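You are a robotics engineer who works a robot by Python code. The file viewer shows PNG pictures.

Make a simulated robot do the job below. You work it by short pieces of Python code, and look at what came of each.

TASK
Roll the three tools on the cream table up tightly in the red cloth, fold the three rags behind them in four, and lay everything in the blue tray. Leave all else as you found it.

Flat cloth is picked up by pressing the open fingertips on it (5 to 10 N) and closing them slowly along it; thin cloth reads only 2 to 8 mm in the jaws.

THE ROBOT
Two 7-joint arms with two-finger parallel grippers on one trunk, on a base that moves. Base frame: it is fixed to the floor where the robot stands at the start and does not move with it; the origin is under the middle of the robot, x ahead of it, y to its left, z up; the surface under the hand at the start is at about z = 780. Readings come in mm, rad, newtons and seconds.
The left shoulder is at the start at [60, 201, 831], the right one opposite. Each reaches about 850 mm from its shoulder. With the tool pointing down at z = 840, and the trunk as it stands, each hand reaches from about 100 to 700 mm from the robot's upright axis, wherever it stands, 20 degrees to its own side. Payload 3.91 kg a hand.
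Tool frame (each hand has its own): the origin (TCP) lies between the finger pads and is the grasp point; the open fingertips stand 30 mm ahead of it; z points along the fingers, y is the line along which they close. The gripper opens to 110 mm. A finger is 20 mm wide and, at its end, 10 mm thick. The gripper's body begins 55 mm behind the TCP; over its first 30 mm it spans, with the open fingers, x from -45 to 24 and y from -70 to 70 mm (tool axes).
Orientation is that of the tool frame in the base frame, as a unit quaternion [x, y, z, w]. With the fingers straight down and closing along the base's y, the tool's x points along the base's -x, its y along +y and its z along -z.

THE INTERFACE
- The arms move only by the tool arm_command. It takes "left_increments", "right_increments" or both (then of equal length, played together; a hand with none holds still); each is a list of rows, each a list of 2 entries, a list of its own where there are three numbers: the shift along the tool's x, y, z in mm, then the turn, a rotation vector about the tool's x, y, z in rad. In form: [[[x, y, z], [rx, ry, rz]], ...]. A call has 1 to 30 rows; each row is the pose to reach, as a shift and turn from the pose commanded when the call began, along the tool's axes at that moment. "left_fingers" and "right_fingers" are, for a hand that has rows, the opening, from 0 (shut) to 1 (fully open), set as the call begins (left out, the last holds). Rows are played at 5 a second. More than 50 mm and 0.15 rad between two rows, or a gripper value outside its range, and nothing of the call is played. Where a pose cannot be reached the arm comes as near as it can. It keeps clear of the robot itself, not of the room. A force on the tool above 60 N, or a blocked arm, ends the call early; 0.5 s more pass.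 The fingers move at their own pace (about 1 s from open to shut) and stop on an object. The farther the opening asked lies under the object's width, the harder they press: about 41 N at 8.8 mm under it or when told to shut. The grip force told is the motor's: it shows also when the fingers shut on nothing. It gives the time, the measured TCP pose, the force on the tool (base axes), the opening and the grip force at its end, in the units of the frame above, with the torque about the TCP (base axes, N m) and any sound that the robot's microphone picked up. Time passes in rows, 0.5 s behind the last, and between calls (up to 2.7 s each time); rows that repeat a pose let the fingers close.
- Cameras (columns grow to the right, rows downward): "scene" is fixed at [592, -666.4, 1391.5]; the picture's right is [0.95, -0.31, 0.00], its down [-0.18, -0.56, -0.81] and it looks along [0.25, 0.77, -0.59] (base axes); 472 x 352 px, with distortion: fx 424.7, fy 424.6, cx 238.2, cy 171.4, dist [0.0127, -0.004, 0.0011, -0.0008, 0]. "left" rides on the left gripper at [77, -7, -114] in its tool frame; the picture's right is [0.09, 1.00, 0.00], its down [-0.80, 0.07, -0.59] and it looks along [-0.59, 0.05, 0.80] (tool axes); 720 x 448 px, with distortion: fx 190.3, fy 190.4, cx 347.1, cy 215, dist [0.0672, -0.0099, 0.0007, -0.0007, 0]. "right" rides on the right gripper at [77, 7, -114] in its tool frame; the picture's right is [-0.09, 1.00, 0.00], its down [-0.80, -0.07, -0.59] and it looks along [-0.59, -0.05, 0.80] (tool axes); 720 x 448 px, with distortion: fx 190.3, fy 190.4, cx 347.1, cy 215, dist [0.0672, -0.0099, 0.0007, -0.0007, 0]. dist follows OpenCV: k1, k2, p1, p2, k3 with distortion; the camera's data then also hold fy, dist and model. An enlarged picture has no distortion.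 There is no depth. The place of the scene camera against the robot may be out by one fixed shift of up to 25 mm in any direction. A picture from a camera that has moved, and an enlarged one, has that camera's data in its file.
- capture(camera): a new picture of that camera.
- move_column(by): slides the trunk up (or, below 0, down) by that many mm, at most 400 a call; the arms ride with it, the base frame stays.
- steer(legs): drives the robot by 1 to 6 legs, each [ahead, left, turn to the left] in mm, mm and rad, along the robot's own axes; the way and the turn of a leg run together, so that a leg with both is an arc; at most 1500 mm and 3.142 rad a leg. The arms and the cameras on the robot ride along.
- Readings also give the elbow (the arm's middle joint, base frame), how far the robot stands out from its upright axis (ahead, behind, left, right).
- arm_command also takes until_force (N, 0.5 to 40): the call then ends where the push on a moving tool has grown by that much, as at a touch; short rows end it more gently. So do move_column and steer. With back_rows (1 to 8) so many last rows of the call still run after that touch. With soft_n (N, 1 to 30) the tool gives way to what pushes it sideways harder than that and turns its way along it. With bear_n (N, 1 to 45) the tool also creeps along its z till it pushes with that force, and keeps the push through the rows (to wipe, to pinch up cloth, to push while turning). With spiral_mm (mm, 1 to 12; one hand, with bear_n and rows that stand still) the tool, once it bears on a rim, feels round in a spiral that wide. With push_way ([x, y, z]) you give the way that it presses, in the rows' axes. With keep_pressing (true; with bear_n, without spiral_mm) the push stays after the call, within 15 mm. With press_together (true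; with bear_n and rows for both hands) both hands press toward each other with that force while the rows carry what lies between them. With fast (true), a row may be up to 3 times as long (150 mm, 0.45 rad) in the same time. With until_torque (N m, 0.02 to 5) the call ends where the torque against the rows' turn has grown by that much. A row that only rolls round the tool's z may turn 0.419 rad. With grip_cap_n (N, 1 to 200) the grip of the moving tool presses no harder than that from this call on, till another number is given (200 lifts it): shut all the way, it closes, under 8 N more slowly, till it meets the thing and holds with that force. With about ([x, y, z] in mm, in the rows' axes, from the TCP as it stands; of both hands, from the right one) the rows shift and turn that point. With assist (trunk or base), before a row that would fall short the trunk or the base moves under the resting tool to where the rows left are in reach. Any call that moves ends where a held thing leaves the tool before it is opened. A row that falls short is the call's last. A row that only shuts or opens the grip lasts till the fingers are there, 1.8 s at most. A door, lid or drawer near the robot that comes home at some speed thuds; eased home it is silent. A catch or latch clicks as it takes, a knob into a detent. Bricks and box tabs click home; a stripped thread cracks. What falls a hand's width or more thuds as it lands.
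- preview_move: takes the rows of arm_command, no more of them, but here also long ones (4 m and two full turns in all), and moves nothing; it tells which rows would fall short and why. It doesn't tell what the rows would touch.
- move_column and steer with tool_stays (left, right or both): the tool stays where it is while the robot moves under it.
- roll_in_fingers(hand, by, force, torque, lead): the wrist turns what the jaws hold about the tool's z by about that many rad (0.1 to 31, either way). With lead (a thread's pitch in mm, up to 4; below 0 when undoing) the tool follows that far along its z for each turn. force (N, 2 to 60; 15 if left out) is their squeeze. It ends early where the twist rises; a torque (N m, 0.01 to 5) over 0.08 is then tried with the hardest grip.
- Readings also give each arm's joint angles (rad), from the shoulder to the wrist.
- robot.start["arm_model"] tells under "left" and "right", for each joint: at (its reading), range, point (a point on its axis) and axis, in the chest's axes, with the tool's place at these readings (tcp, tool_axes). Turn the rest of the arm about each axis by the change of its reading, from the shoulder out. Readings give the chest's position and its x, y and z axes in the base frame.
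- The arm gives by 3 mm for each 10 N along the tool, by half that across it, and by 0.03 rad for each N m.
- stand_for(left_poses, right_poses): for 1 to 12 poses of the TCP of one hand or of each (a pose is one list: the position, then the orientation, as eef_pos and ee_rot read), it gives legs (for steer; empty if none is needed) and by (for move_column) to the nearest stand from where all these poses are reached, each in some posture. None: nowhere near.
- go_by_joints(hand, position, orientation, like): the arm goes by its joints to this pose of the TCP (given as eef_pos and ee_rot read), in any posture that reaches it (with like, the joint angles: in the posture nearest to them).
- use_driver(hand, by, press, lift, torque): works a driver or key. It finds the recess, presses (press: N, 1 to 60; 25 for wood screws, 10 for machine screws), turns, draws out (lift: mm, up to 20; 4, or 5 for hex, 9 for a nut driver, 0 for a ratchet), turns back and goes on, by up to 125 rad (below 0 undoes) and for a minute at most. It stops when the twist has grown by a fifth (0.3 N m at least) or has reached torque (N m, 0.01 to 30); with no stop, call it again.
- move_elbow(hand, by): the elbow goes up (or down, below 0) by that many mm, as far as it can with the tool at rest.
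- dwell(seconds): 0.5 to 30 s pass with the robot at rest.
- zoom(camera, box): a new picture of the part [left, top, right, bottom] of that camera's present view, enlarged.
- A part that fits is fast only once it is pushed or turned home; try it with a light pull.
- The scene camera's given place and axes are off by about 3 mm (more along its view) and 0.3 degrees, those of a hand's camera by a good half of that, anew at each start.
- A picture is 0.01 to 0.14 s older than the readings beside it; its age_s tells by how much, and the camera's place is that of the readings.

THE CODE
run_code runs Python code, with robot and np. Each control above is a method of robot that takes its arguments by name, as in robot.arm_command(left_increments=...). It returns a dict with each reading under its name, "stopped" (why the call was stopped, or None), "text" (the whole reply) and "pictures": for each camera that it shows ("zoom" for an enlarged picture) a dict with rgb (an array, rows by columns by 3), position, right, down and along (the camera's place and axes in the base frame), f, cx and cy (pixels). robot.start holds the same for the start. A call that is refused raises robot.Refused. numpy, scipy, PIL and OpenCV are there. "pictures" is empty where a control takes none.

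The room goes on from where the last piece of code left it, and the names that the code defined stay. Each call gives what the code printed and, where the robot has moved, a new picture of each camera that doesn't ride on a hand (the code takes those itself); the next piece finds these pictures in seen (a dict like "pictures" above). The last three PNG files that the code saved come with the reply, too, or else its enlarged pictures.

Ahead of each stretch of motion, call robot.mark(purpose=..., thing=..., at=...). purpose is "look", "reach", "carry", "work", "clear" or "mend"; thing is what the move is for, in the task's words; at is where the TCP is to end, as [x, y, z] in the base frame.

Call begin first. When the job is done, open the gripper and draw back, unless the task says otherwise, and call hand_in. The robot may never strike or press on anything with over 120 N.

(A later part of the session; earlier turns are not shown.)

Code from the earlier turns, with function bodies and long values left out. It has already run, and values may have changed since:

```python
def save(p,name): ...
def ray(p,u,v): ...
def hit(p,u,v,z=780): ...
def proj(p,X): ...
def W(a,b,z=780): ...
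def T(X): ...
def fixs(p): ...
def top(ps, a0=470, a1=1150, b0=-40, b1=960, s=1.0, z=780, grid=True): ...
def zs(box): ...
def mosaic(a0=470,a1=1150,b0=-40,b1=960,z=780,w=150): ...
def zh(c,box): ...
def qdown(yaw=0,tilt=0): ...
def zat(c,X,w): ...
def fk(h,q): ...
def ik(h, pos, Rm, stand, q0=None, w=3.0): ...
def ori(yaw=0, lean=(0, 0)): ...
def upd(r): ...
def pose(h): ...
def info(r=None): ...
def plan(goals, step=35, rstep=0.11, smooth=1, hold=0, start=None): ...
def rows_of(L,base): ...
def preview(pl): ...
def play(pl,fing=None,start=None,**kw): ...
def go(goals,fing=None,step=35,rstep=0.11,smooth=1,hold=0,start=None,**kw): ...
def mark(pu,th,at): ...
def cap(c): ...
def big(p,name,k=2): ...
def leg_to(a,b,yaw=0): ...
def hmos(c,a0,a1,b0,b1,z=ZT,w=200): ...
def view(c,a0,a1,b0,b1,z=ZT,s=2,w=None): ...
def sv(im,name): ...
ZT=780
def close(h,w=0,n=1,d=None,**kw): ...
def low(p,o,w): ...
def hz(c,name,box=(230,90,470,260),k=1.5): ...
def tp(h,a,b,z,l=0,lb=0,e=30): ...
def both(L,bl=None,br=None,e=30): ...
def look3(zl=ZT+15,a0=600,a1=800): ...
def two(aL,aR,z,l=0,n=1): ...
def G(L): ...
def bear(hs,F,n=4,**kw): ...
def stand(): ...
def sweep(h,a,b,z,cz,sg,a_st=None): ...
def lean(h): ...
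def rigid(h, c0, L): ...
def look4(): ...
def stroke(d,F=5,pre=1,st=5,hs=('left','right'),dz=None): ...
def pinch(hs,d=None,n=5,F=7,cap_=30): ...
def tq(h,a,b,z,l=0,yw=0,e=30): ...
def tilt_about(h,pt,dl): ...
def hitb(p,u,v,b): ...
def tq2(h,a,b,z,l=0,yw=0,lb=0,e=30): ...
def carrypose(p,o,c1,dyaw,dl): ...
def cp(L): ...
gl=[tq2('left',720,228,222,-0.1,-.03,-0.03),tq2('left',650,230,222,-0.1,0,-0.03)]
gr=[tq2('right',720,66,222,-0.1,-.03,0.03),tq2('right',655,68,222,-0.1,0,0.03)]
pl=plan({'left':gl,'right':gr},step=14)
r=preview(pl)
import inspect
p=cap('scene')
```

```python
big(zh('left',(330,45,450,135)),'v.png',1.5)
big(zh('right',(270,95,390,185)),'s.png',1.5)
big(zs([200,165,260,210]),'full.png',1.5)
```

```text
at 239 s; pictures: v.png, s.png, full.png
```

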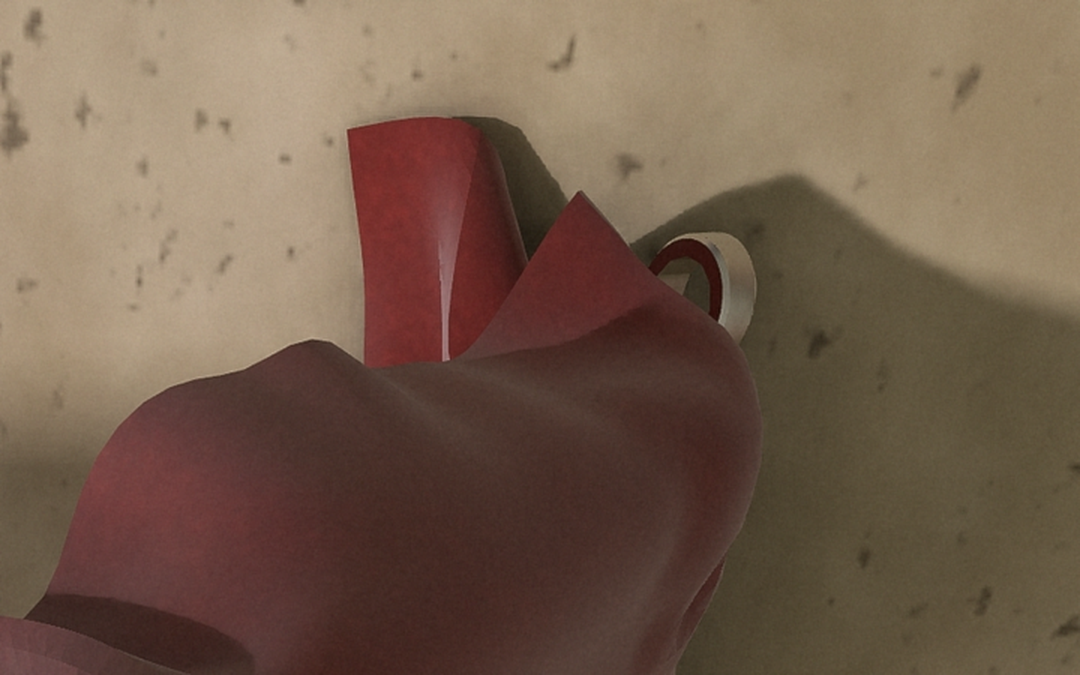

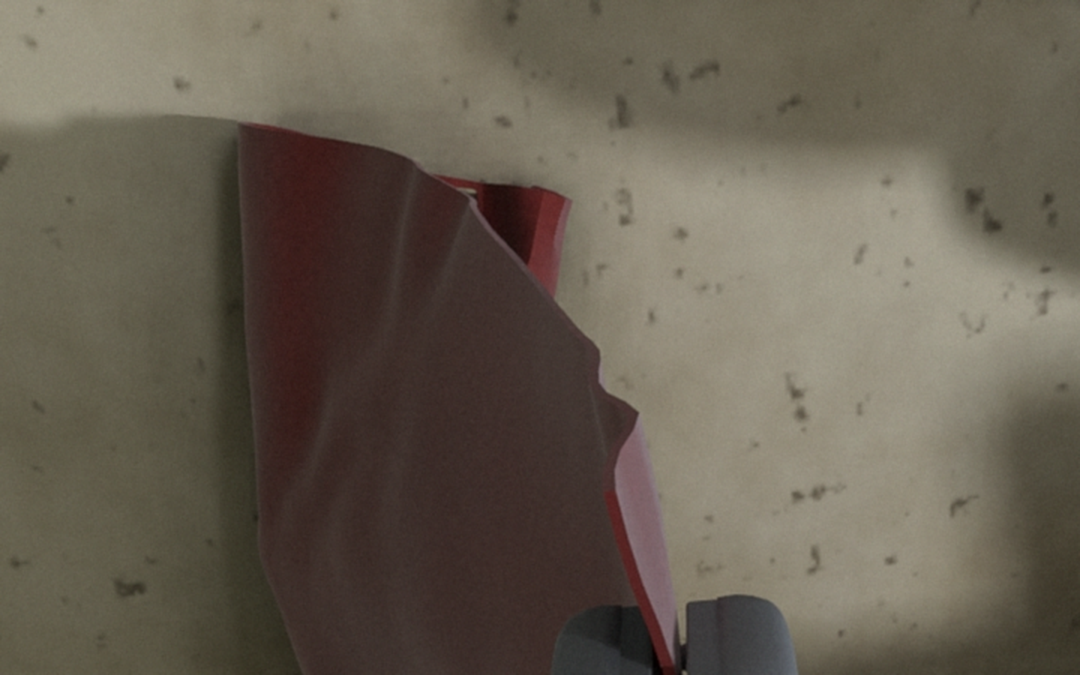

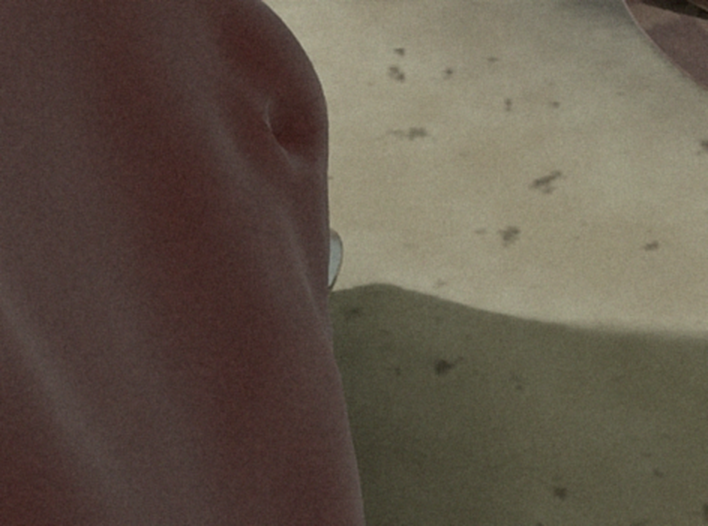

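```python
g={'left':[tq('left',760,230,222,0.05),tq('left',880,230,185,0.2)],'right':[tq('right',765,68,222,0.05),tq('right',885,68,185,0.2)]}
pl=plan(g,step=22)
r=preview(pl); print(r['text'][:300])
if 'every row' in r['text']:
    mark('mend','red cloth',g['left'][-1][0])
    play(pl); info()
    big(zs([130,150,330,300]),'s.png',2.2)
    sv(np.vstack([zh('left',(170,40,530,264))['rgb'],zh('right',(190,40,550,264))['rgb']]),'v.png')
```

```text
preview: every row is in reach
every row is in reach
["left joints allow a turn about the tool's z of: [2.094, -4.538]", "right joints allow a turn about the tool's z of: [5.061, -2.094]", 'stops so far: 1']
t=245.0 stop=None
 left: [874.2 229.6 994.3] z[ 0.2  -0.   -0.98] x[ 0.  1. -0.] F[-0.3 -0.4 -0.7] w=2.3 g=25.4 q=[-0.55  0.99 -0.08  0.99 -0.34  1.16 -1.09]
 right: [879.4  68.  994.8] z[ 0.2   0.   -0.98] x[ 0. -1. -0.] F[1.8 4.2 1.7] w=1.9 g=24.8 q=[-0.06  0.64  0.09  1.35 -0.51  1.05 -1.13]
at 246 s; pictures: scene, s.png, v.png
```

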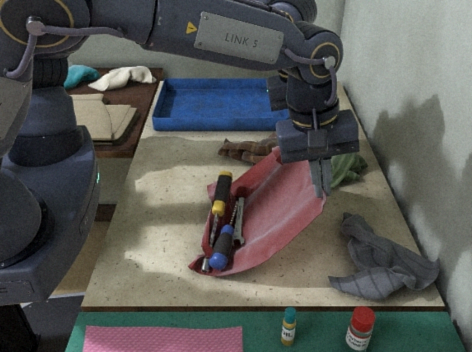

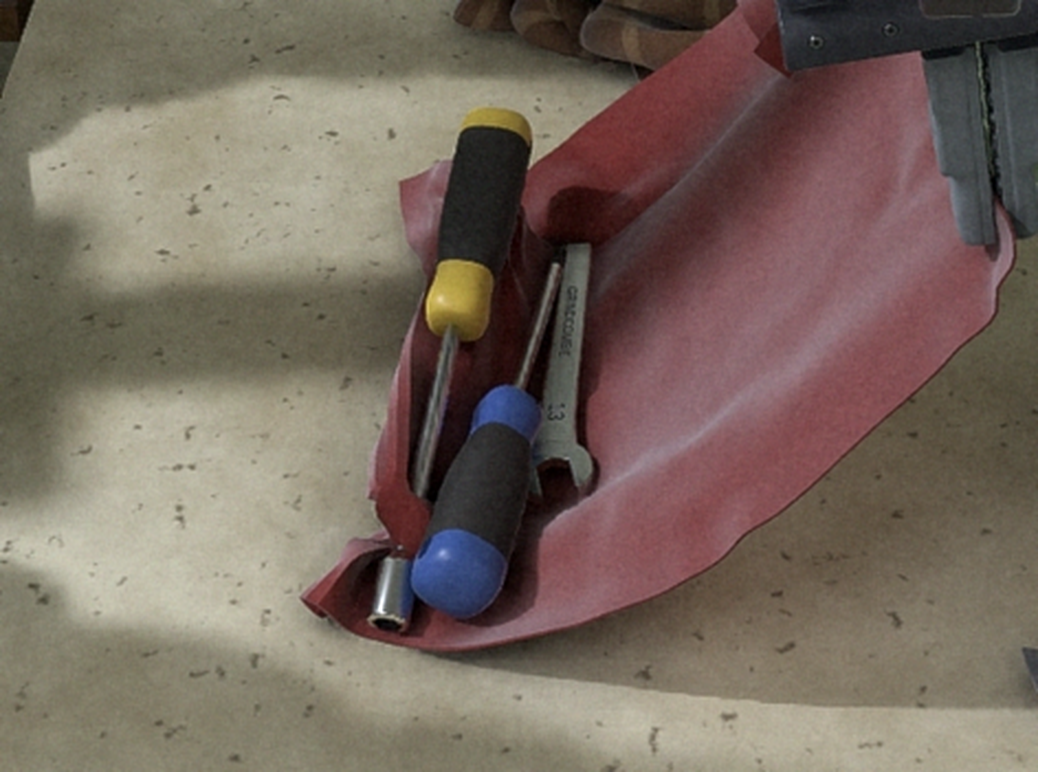

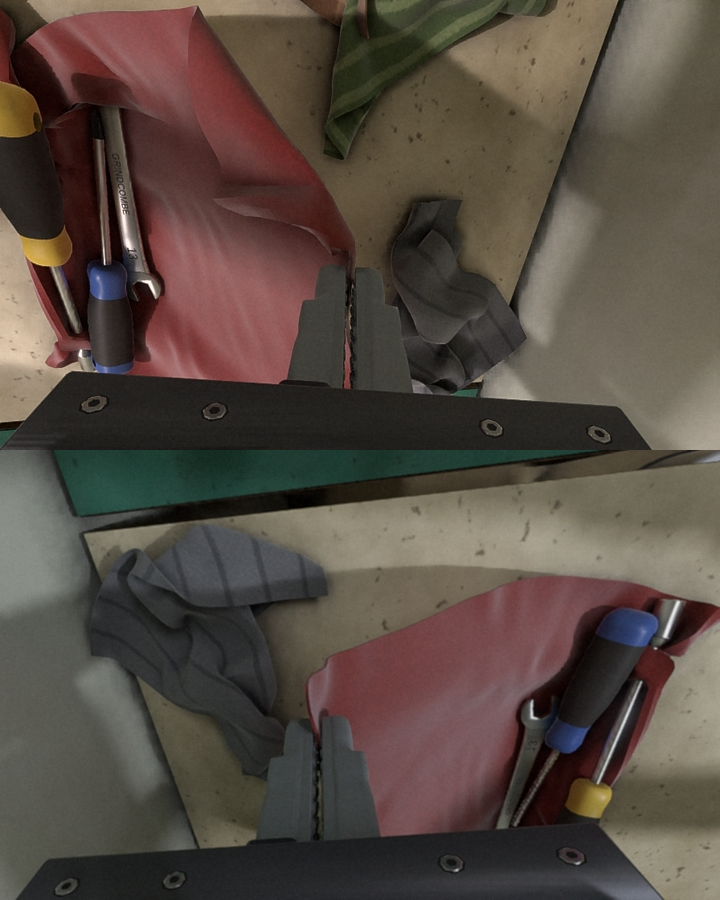

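```python
big(zs([185,225,245,285]),'s.png',2)
big(zs([200,165,265,235]),'full.png',2)
sv(np.vstack([zh('left',(130,40,290,140))['rgb'],zh('right',(440,90,600,190))['rgb']]),'v.png')
```

```text
at 246 s; pictures: s.png, full.png, v.png
```

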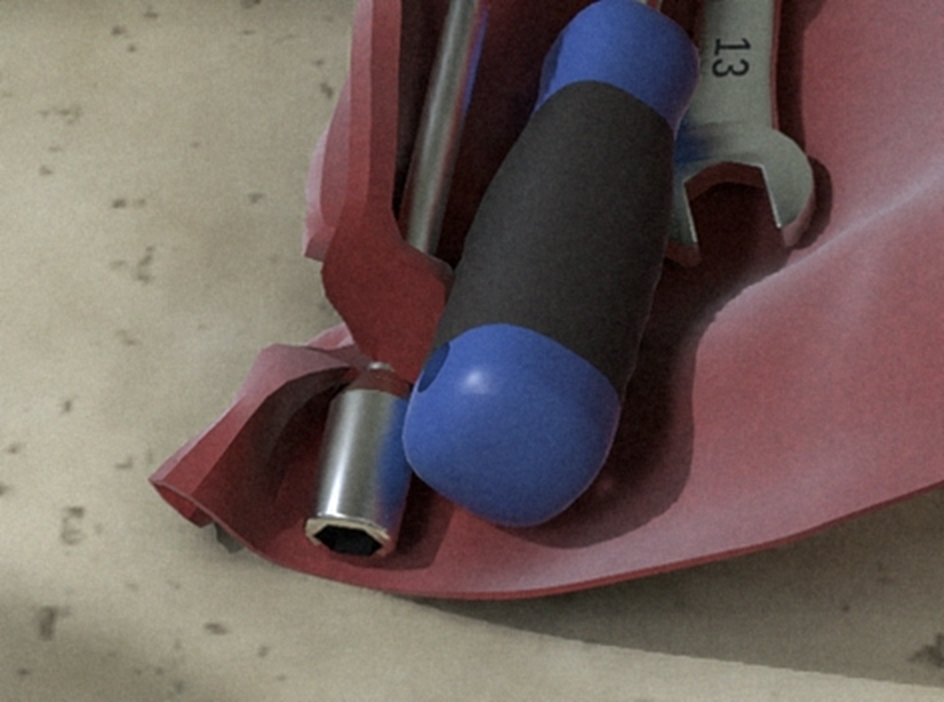

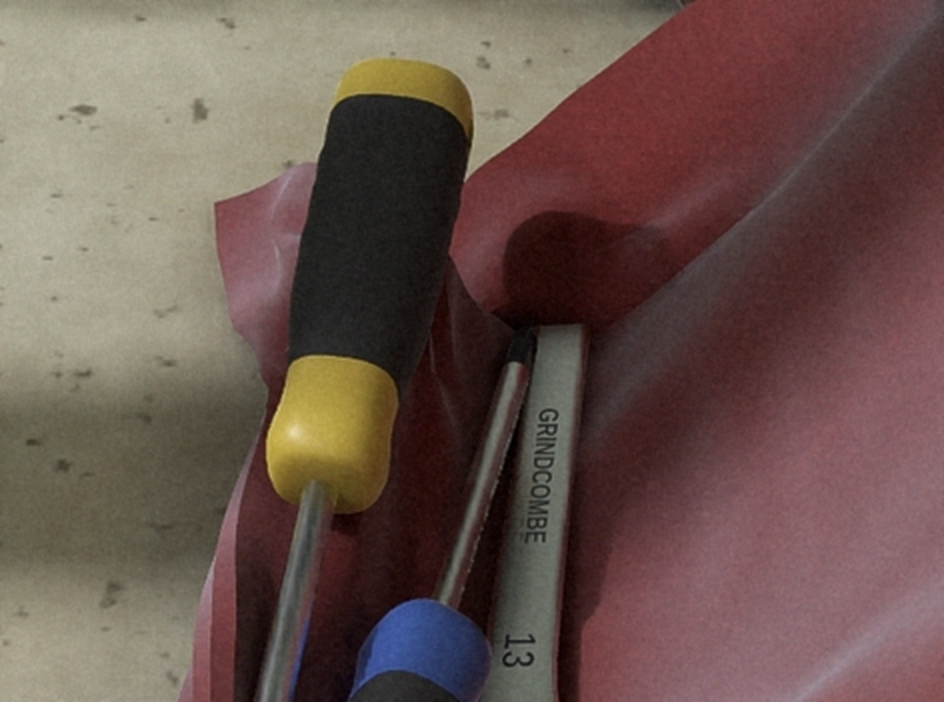

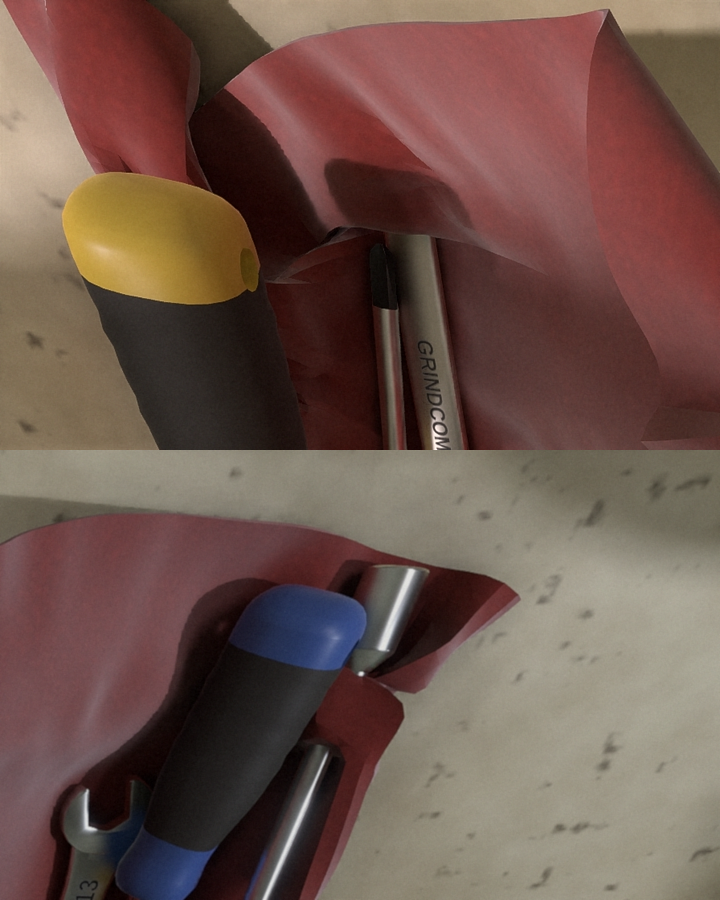

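```python
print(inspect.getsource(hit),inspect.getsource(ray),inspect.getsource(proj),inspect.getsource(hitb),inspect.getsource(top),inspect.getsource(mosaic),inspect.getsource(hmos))
sv(view('scene',640,1000,0,400,z=ZT+5,s=2.5),'s.png')
pS=zs([170,150,300,290]); pL=zh('left',(130,40,370,260)); pR=zh('right',(400,80,640,300))
big(pS,'full.png',2); sv(np.hstack([pL['rgb'],pR['rgb']]),'v.png'); print(pS['rgb'].shape,pL['rgb'].shape,pR['rgb'].shape)
```

```text
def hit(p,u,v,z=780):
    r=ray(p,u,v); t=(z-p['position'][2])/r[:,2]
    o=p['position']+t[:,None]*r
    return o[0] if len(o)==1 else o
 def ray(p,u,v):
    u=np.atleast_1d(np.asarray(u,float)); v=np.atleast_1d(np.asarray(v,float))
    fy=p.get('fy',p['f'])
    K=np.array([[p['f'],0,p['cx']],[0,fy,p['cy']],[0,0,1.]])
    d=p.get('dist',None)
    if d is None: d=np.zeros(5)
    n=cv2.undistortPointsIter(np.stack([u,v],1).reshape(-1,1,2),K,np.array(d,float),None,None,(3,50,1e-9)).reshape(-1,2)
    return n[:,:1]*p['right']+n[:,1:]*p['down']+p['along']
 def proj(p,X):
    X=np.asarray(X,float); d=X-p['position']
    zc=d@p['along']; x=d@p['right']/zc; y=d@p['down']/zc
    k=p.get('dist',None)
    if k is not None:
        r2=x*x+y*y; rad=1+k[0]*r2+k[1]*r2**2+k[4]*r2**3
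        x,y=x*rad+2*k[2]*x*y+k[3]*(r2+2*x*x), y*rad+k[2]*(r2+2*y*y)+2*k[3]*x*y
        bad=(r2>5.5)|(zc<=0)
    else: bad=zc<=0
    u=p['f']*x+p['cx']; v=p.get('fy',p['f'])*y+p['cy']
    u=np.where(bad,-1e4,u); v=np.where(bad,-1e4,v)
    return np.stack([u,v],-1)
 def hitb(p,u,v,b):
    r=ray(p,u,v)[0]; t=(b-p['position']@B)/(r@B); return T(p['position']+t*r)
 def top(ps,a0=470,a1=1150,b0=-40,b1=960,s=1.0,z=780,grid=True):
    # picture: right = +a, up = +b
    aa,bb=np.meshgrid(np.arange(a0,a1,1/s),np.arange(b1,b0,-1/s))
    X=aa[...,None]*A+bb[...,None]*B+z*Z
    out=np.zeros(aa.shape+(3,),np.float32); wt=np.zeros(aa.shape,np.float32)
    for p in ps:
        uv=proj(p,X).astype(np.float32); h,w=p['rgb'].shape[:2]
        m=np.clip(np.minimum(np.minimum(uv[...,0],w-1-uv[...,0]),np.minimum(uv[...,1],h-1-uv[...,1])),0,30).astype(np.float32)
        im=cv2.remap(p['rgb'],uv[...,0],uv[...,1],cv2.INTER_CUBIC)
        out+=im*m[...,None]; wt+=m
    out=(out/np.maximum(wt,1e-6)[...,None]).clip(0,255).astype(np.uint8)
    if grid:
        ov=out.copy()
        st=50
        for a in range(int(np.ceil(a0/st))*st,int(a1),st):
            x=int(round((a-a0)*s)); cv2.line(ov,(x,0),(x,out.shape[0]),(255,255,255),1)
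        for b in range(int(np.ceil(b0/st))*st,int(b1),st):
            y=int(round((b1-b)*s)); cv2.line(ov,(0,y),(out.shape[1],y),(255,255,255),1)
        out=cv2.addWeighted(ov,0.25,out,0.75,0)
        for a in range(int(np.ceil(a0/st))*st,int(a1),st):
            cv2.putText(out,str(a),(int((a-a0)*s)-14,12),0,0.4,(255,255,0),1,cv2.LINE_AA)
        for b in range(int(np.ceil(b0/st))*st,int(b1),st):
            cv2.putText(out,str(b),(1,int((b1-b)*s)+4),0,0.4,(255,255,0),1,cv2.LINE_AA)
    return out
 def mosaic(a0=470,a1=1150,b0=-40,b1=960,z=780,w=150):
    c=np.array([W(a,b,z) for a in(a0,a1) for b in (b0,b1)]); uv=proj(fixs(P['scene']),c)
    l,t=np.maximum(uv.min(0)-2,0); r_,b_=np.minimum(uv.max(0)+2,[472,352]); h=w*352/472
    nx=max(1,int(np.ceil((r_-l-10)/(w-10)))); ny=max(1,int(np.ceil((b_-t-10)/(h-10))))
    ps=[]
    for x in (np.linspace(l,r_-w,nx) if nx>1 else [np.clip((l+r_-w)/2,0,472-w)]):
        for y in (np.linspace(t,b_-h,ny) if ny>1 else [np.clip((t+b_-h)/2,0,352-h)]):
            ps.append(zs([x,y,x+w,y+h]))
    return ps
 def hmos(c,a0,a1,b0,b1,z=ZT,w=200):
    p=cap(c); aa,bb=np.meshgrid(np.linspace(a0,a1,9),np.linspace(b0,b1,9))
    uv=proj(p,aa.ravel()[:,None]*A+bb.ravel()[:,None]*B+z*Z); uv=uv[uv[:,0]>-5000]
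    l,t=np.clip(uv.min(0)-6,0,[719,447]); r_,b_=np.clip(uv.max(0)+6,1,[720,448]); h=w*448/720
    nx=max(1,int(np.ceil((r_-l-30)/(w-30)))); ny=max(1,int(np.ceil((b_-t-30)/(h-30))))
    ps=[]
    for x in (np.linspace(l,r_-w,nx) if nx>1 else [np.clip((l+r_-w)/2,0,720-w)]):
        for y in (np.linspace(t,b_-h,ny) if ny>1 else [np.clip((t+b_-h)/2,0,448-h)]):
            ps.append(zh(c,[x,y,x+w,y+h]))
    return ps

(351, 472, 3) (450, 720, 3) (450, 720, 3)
at 246 s; pictures: s.png, full.png, v.png
```

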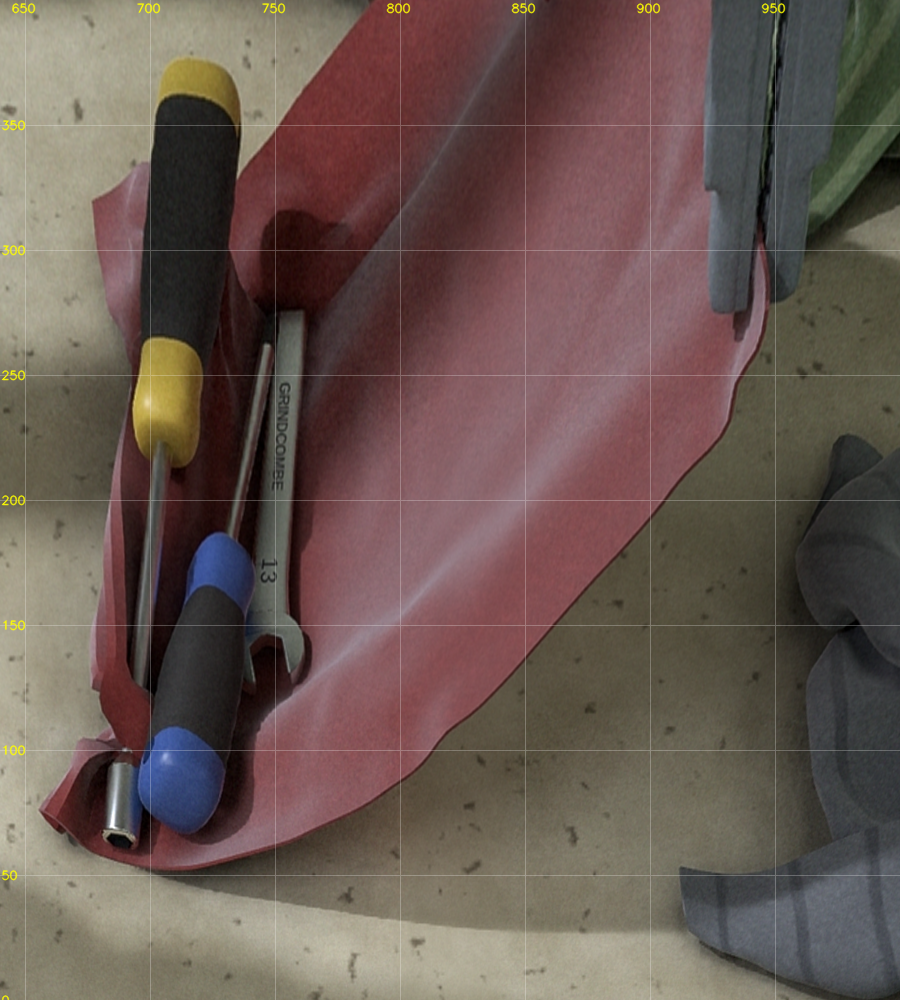

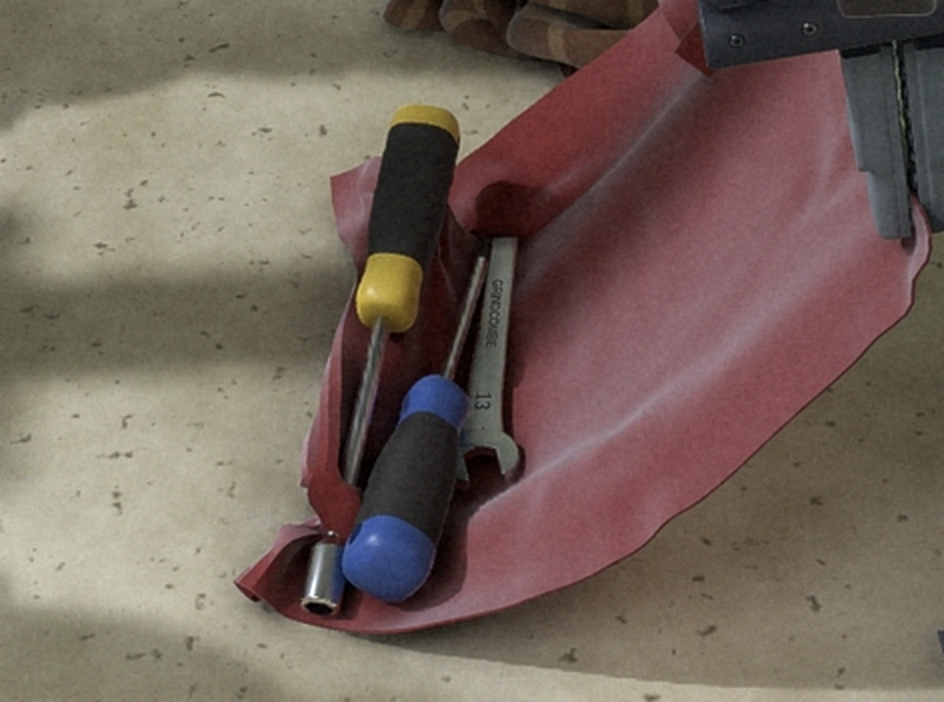

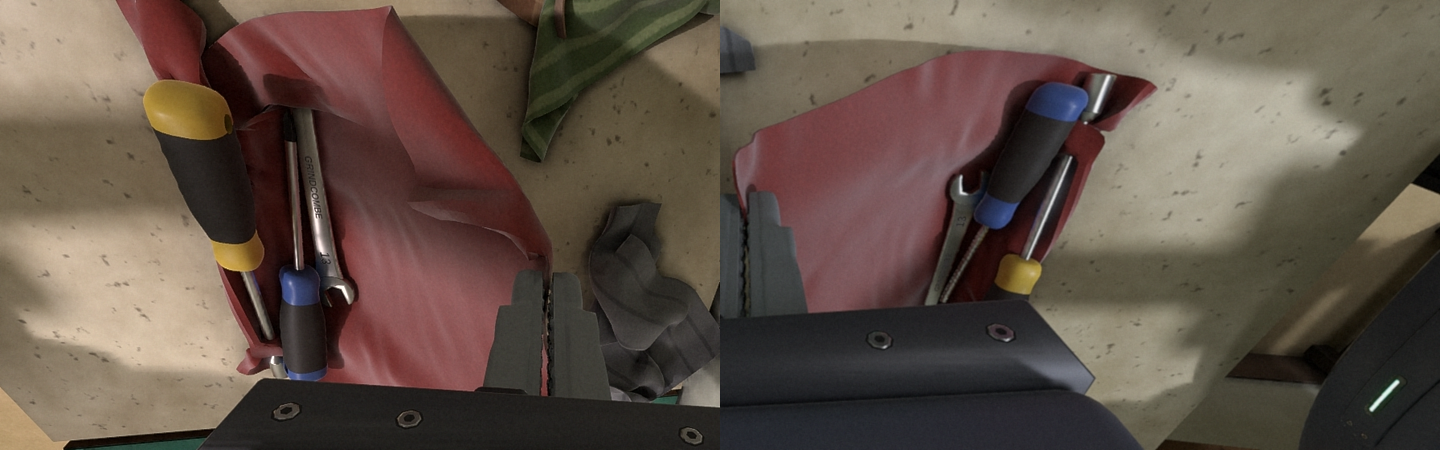

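```python
def tri(*obs):
    M=np.zeros((3,3)); v=np.zeros(3)
    for p,u,w in obs:
        d=ray(p,u,w)[0]; d=d/np.linalg.norm(d); Q=np.eye(3)-np.outer(d,d); M+=Q; v+=Q@p['position']
    X=np.linalg.solve(M,v)
    e=[np.linalg.norm(np.cross(X-p['position'],ray(p,u,w)[0]/np.linalg.norm(ray(p,u,w)[0]))) for p,u,w in obs]
    t=np.array(T(X)); t[2]-=ZT
    return t.round(1),np.round(e,1)
print('yellow butt',tri((pS,425/2,128/2),(pL,186,110)))
print('yellow neck',tri((pS,388/2,295/2),(pL,238,250),(pR,1019-720,273)))
print('socket',tri((pS,322/2,585/2),(pR,1100-720,88)))
print('blue butt',tri((pS,388/2,556/2),(pR,1057-720,103)))
print('blue neck',tri((pS,435/2,403/2),(pL,299,283),(pR,995-720,211)))
print('blue tip',tri((pS,486/2,240/2),(pL,288,112)))
print('wrench in',tri((pS,505/2,238/2),(pL,304,109)))
print('wrench jaw',tri((pS,488/2,448/2),(pL,336,287),(pR,966-720,195)))
```

```text
yellow butt (array([721.8, 270.5,  70.1]), array([1.3, 1.3]))
yellow neck (array([708.6, 190.3,  45.5]), array([1. , 1.3, 0.5]))
socket (array([689.7,  65.7,  14.4]), array([0.4, 0.4]))
blue butt (array([714. ,  72.1,  22.3]), array([0.8, 0.8]))
blue neck (array([727.9, 153.2,  19.5]), array([1.7, 1.8, 2.3]))
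blue tip (array([748. , 265.1,  12.5]), array([1., 1.]))
wrench in (array([756.7, 267.3,  11.7]), array([0.6, 0.6]))
wrench jaw (array([748.5, 143.6,   6.9]), array([1.4, 1.3, 0.1]))
at 246 s; pictures: none, as the robot has not moved
```

```python
g={'left':[tq('left',925,232,120,0.4),tq('left',962,234,45,0.55)],'right':[tq('right',932,68,125,0.35),tq('right',968,70,55,0.45)]}
pl=plan(g,step=22)
r=preview(pl); print(r['text'][:400])
if 'every row' in r['text']:
    mark('mend','red cloth',g['left'][-1][0])
    play(pl); info()
    big(zs([150,150,370,310]),'s.png',2.2)
    sv(np.vstack([zh('left',(130,20,530,269))['rgb'],zh('right',(190,20,590,269))['rgb']]),'v.png')
```

```text
preview: every row is in reach
every row is in reach
["left joints allow a turn about the tool's z of: [2.443, -4.712]", "right joints allow a turn about the tool's z of: [5.061, -2.269]", 'stops so far: 1']
t=248.0 stop=None
 left: [946.5 234.5 850.3] z[ 0.52  0.01 -0.85] x[-0.  1.  0.] F[-0.2 -0.5  0. ] w=2.3 g=24.9 q=[-0.55  1.24 -0.28  1.09 -0.48  0.49 -0.9 ]
 right: [955.3  70.1 862. ] z[ 0.44 -0.   -0.9 ] x[-0. -1.  0.] F[2.3 4.6 1.6] w=1.9 g=24.3 q=[-0.04  0.92 -0.06  1.34 -0.71  0.51 -0.95]
at 249 s; pictures: scene, s.png, v.png
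```

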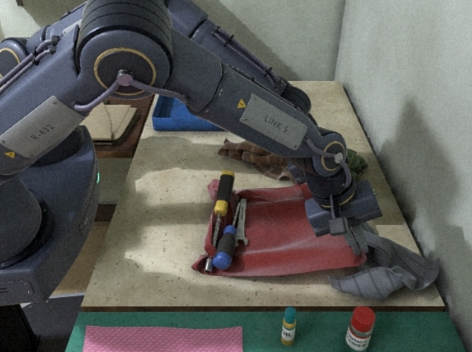

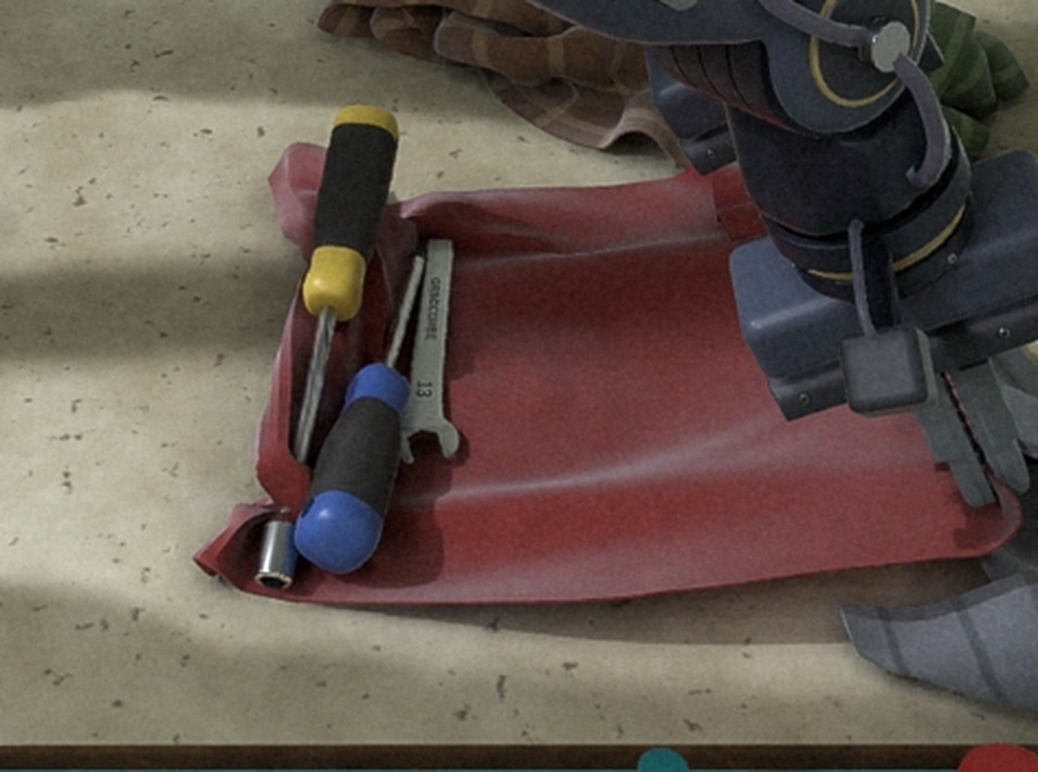

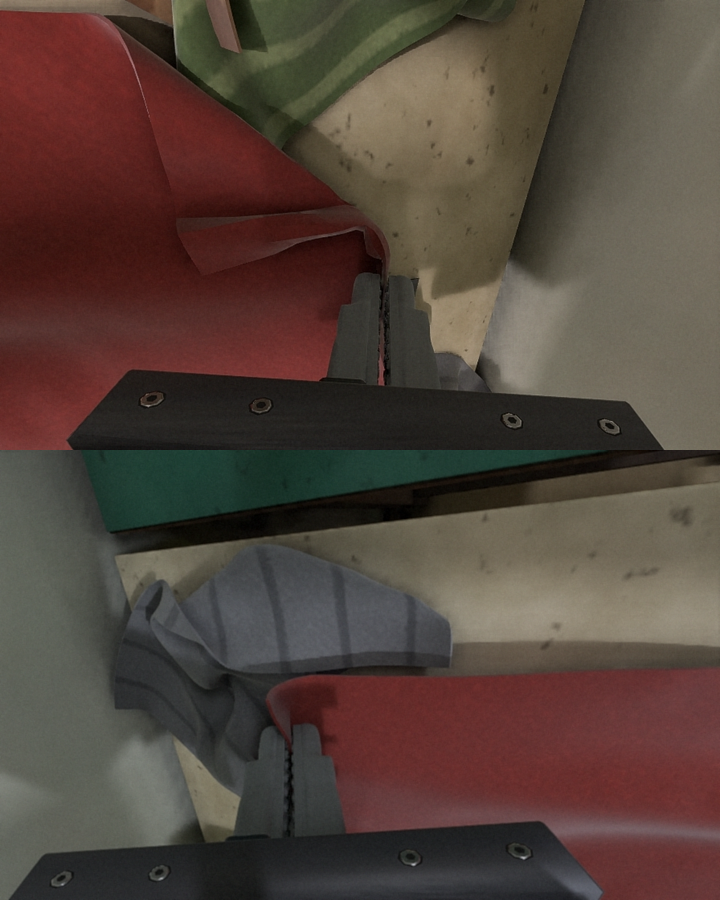

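```python
gl=tq2('left',713.5,220,43.5,0,-0.155,0.27)
hl=(gl[0]-65*gl[1].apply([0,0,1]),gl[1])
g={'left':[tq('left',962,234,47,0.55)+(3,),tq('left',935,234,110,0.45),tq2('left',790,225,140,0.15,-0.1,0.15),hl],
   'right':[tq('right',968,70,57,0.45)+(3,),tq('right',945,66,120,0.4),tq('right',830,20,150,0.15),tq2('right',745,-15,150,0,0,0.12)]}
pl=plan(g,step=35)
r=preview(pl); print(r['text'][:400],len(pl['left']))
if 'every row' in r['text']:
    mark('mend','yellow nut driver',hl[0])
    play(pl,fing={'left':52,'right':52}); info()
    big(zs([150,150,370,310]),'s.png',2.2)
    sv(np.vstack([zh('left',(170,40,530,264))['rgb'],zh('right',(170,60,530,284))['rgb']]),'v.png')
```

```text
preview: every row is in reach
every row is in reach 15
["left joints allow a turn about the tool's z of: [2.443, -4.712]", "right joints allow a turn about the tool's z of: [5.236, -1.745]", 'stops so far: 1']
t=252.9 stop=None
 left: [709.4 196.  914.6] z[ 0.05  0.26 -0.96] x[0.15 0.95 0.27] F[ 0.2  0.2 -0.3] w=52.5 g=0.0 q=[-0.84  0.95 -0.18  1.5  -0.41  1.1  -0.89]
 right: [745.  -18.9 960.6] z[-0.    0.12 -0.99] x[-0.   -0.99 -0.12] F[1.5 3.7 2. ] w=52.5 g=0.0 q=[ 0.22  0.35  0.12  1.78 -0.33  0.99 -1.39]
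at 253 s; pictures: scene, s.png, v.png
```

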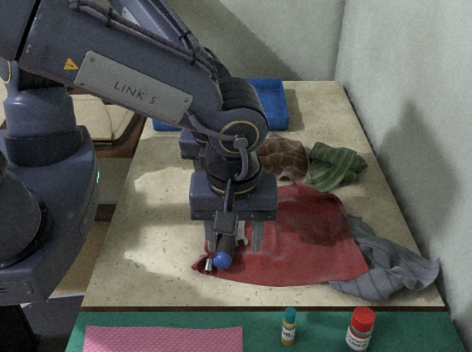

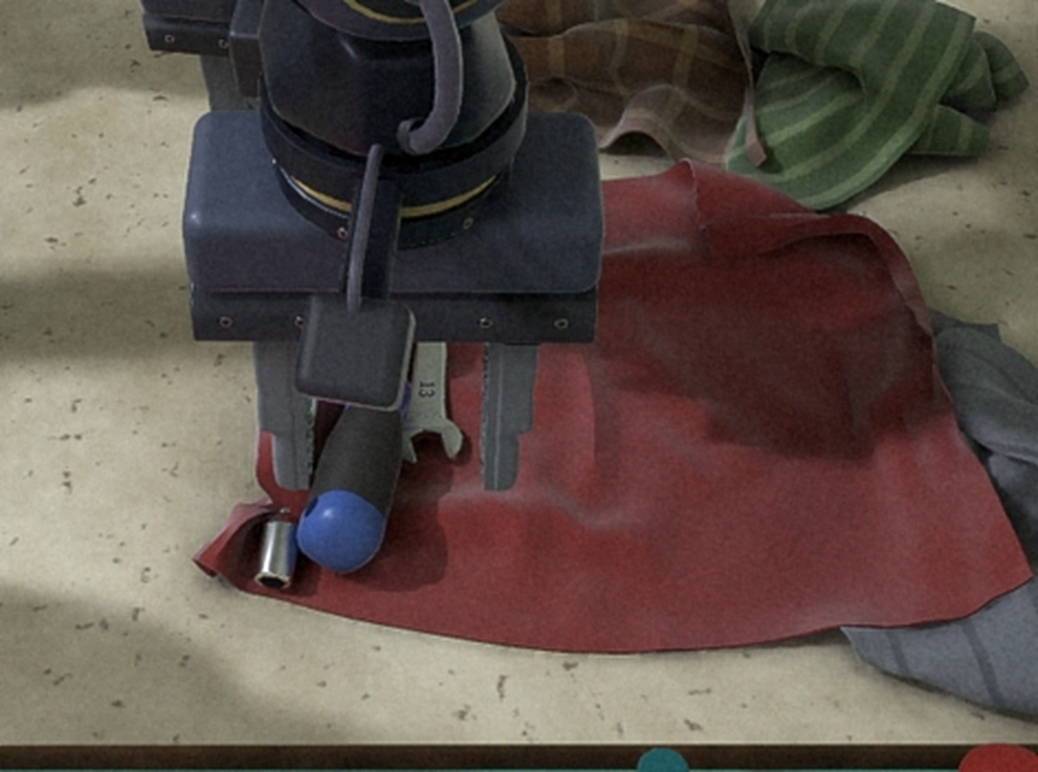

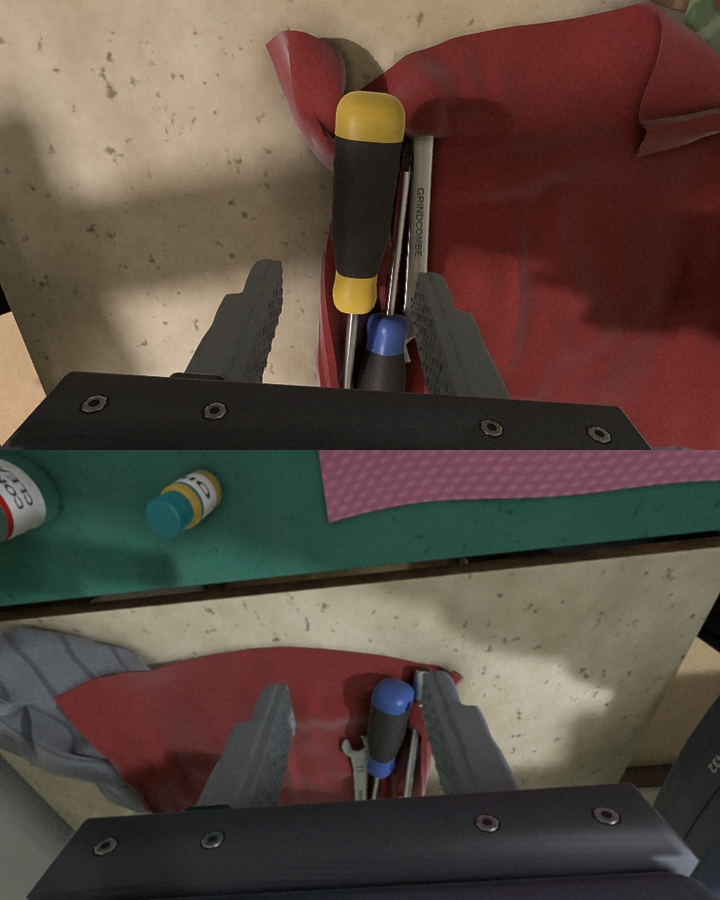

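```python
mark('mend','yellow nut driver',gl[0])
go({'left':[gl]},step=25)
close('left',0,3,grip_cap_n=30); info()
g2=tq2('left',711,225,62,0,-0.155,0.08)
mark('mend','yellow nut driver',g2[0])
go({'left':[g2]},step=8,rstep=0.05); info()
big(zs([150,150,370,310]),'s.png',2.2)
sv(np.vstack([zh('left',(170,40,530,264))['rgb'],zh('right',(290,130,490,254))['rgb']]),'v.png')
```

```text
["left joints allow a turn about the tool's z of: [2.443, -4.712]", 'stops so far: 1']
t=256.1 stop=None
 left: [712.1 211.8 853. ] z[ 0.04  0.26 -0.96] x[0.14 0.95 0.26] F[ 0.3 -0.1 -0.4] w=28.1 g=26.8 q=[-0.79  1.04 -0.19  1.54 -0.44  0.94 -0.86]
 right: [745.3 -18.9 960.6] z[-0.    0.12 -0.99] x[-0.   -0.99 -0.12] F[1.8 3.8 2. ] w=52.5 g=0.0 q=[ 0.22  0.36  0.12  1.78 -0.33  0.99 -1.38]
["left joints allow a turn about the tool's z of: [2.443, -5.061]", 'stops so far: 1']
t=257.7 stop=None
 left: [710.6 223.1 871.6] z[ 0.01  0.08 -1.  ] x[0.16 0.98 0.08] F[ 0.5 -0.5 -2.5] w=28.1 g=26.6 q=[-0.66  0.92 -0.11  1.62 -0.38  0.86 -0.99]
 right: [745.4 -18.8 960.6] z[-0.    0.12 -0.99] x[-0.   -0.99 -0.12] F[1.7 3.9 1.9] w=52.5 g=0.1 q=[ 0.22  0.35  0.12  1.78 -0.33  0.99 -1.39]
at 258 s; pictures: scene, s.png, v.png
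```

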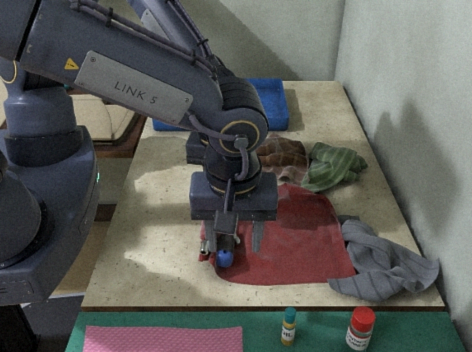

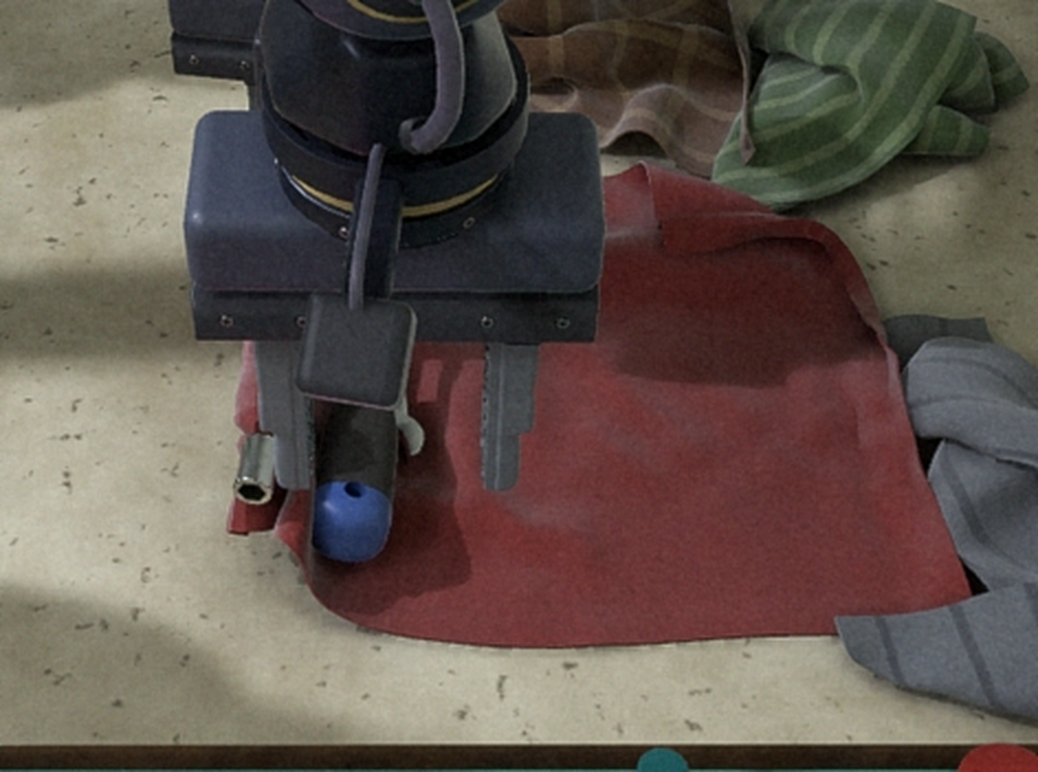

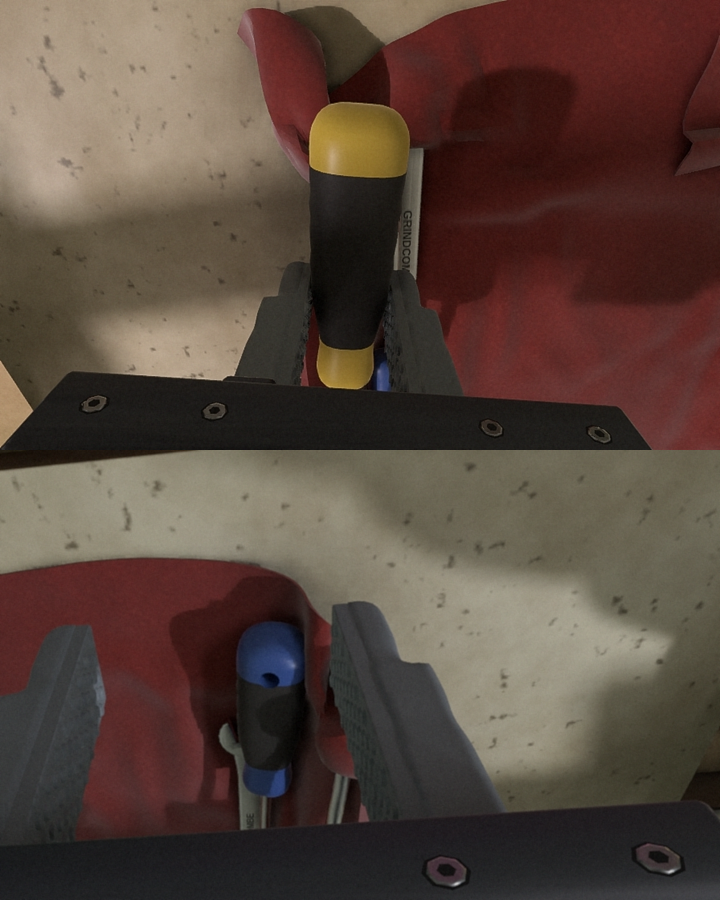

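```python
big(zs([185,215,245,285]),'s.png',2)
sv(np.vstack([zh('right',(340,170,440,250))['rgb'],zh('left',(270,150,430,260))['rgb']]),'v.png')
```

```text
at 258 s; pictures: s.png, v.png
```

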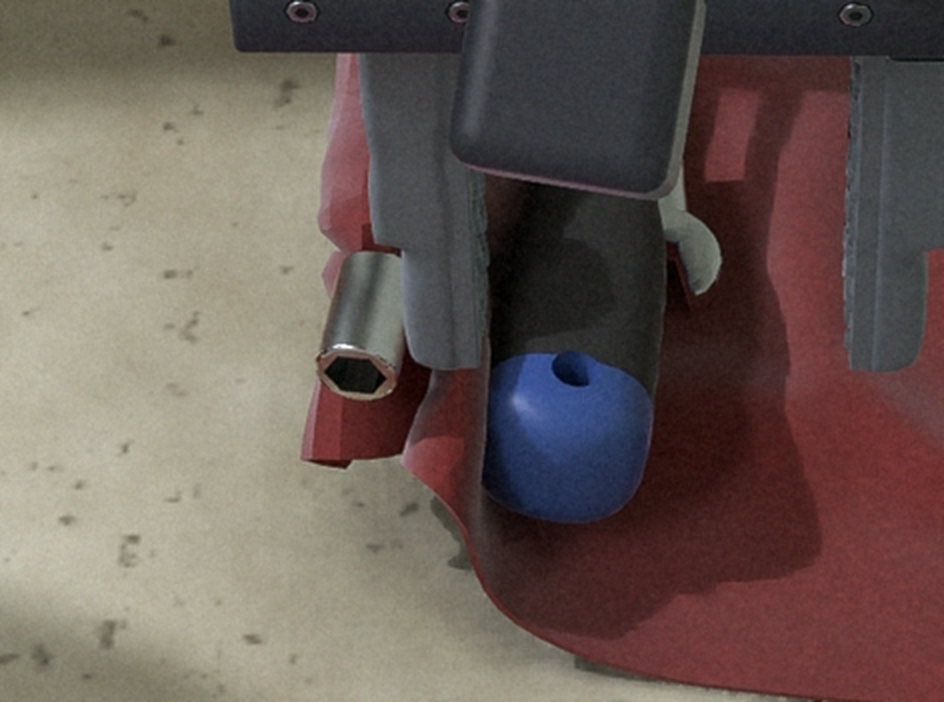

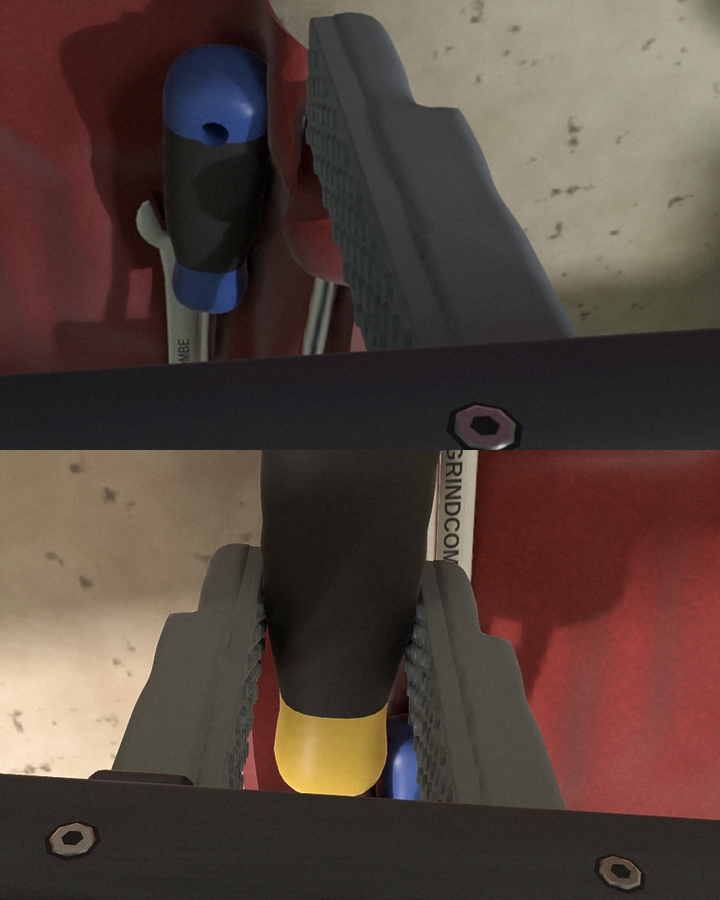

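```python
pS=zs([185,215,245,285]); pR=zh('right',(340,170,440,250))
print('blue butt',tri((pS,568/2,437/2),(pR,215,92)))
print('hole',tri((pS,570/2,368/2),(pR,215,133)))
print('neck',np.round(T(hit(pR,210,280,ZT+19)),1))
print('socket',[np.round(T(hit(pS,357/2,372/2,ZT+z)),1) for z in (50,60,70)])
p,o=pose('left'); print(np.round(T(p+o.apply([0,0,19])),1), np.round(T(p+o.apply([-165,0,19])),1))
```

```text
blue butt (array([725.5,  65. ,  37. ]), array([0.1, 0.1]))
hole (array([726.3,  69.9,  49.4]), array([0.4, 0.4]))
neck [728.5 156.4 799. ]
socket [array([688.2,  68.4, 830. ]), array([689.3,  59. , 840. ]), array([690.4,  49.6, 850. ])]
[710.8 224.7 852.7] [685.   62.3 839. ]
at 258 s; pictures: 876_zoom.png, 877_zoom.png
```

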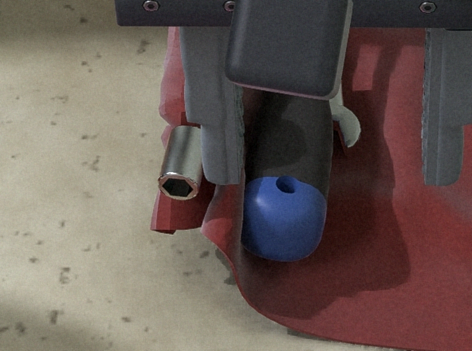

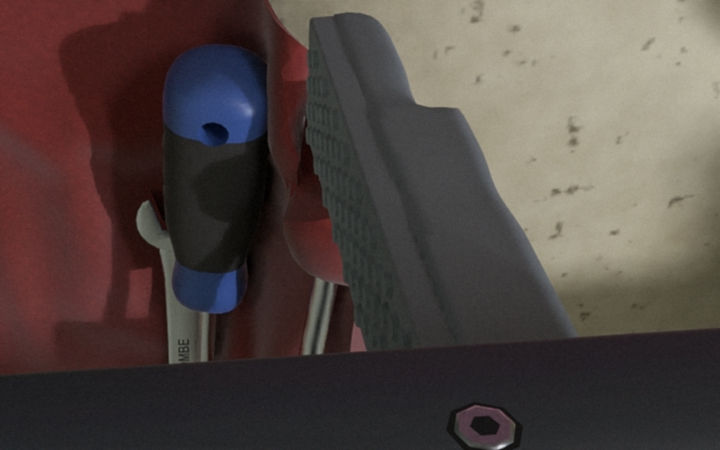

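```python
g1=tq2('right',725,80,75,0,0,0.15); g2=tq2('right',725,92,44,0,0,0.15)
pl=plan({'right':[g1,g2]},step=28)
r=preview(pl); print(r['text'][:200])
mark('mend','red cloth',g2[0])
play(pl,fing={'right':13}); info()
big(zs([170,190,290,290]),'s.png',2)
sv(np.vstack([zh('left',(170,40,530,264))['rgb'],zh('right',(270,100,430,200))['rgb']]),'v.png')
```

```text
preview: every row is in reach
every row is in reach
["right joints allow a turn about the tool's z of: [5.236, -2.443]", 'stops so far: 1']
t=259.9 stop=None
 left: [710.7 223.  871.7] z[ 0.01  0.08 -1.  ] x[0.16 0.98 0.08] F[ 0.3 -0.  -2.6] w=28.1 g=27.1 q=[-0.66  0.92 -0.11  1.62 -0.38  0.86 -0.99]
 right: [724.3  87.5 853.1] z[ 0.    0.15 -0.99] x[ 0.   -0.99 -0.15] F[1.5 3.9 2.2] w=13.2 g=0.0 q=[ 0.03  0.62  0.08  1.94 -0.45  0.61 -1.05]
at 260 s; pictures: scene, s.png, v.png
```

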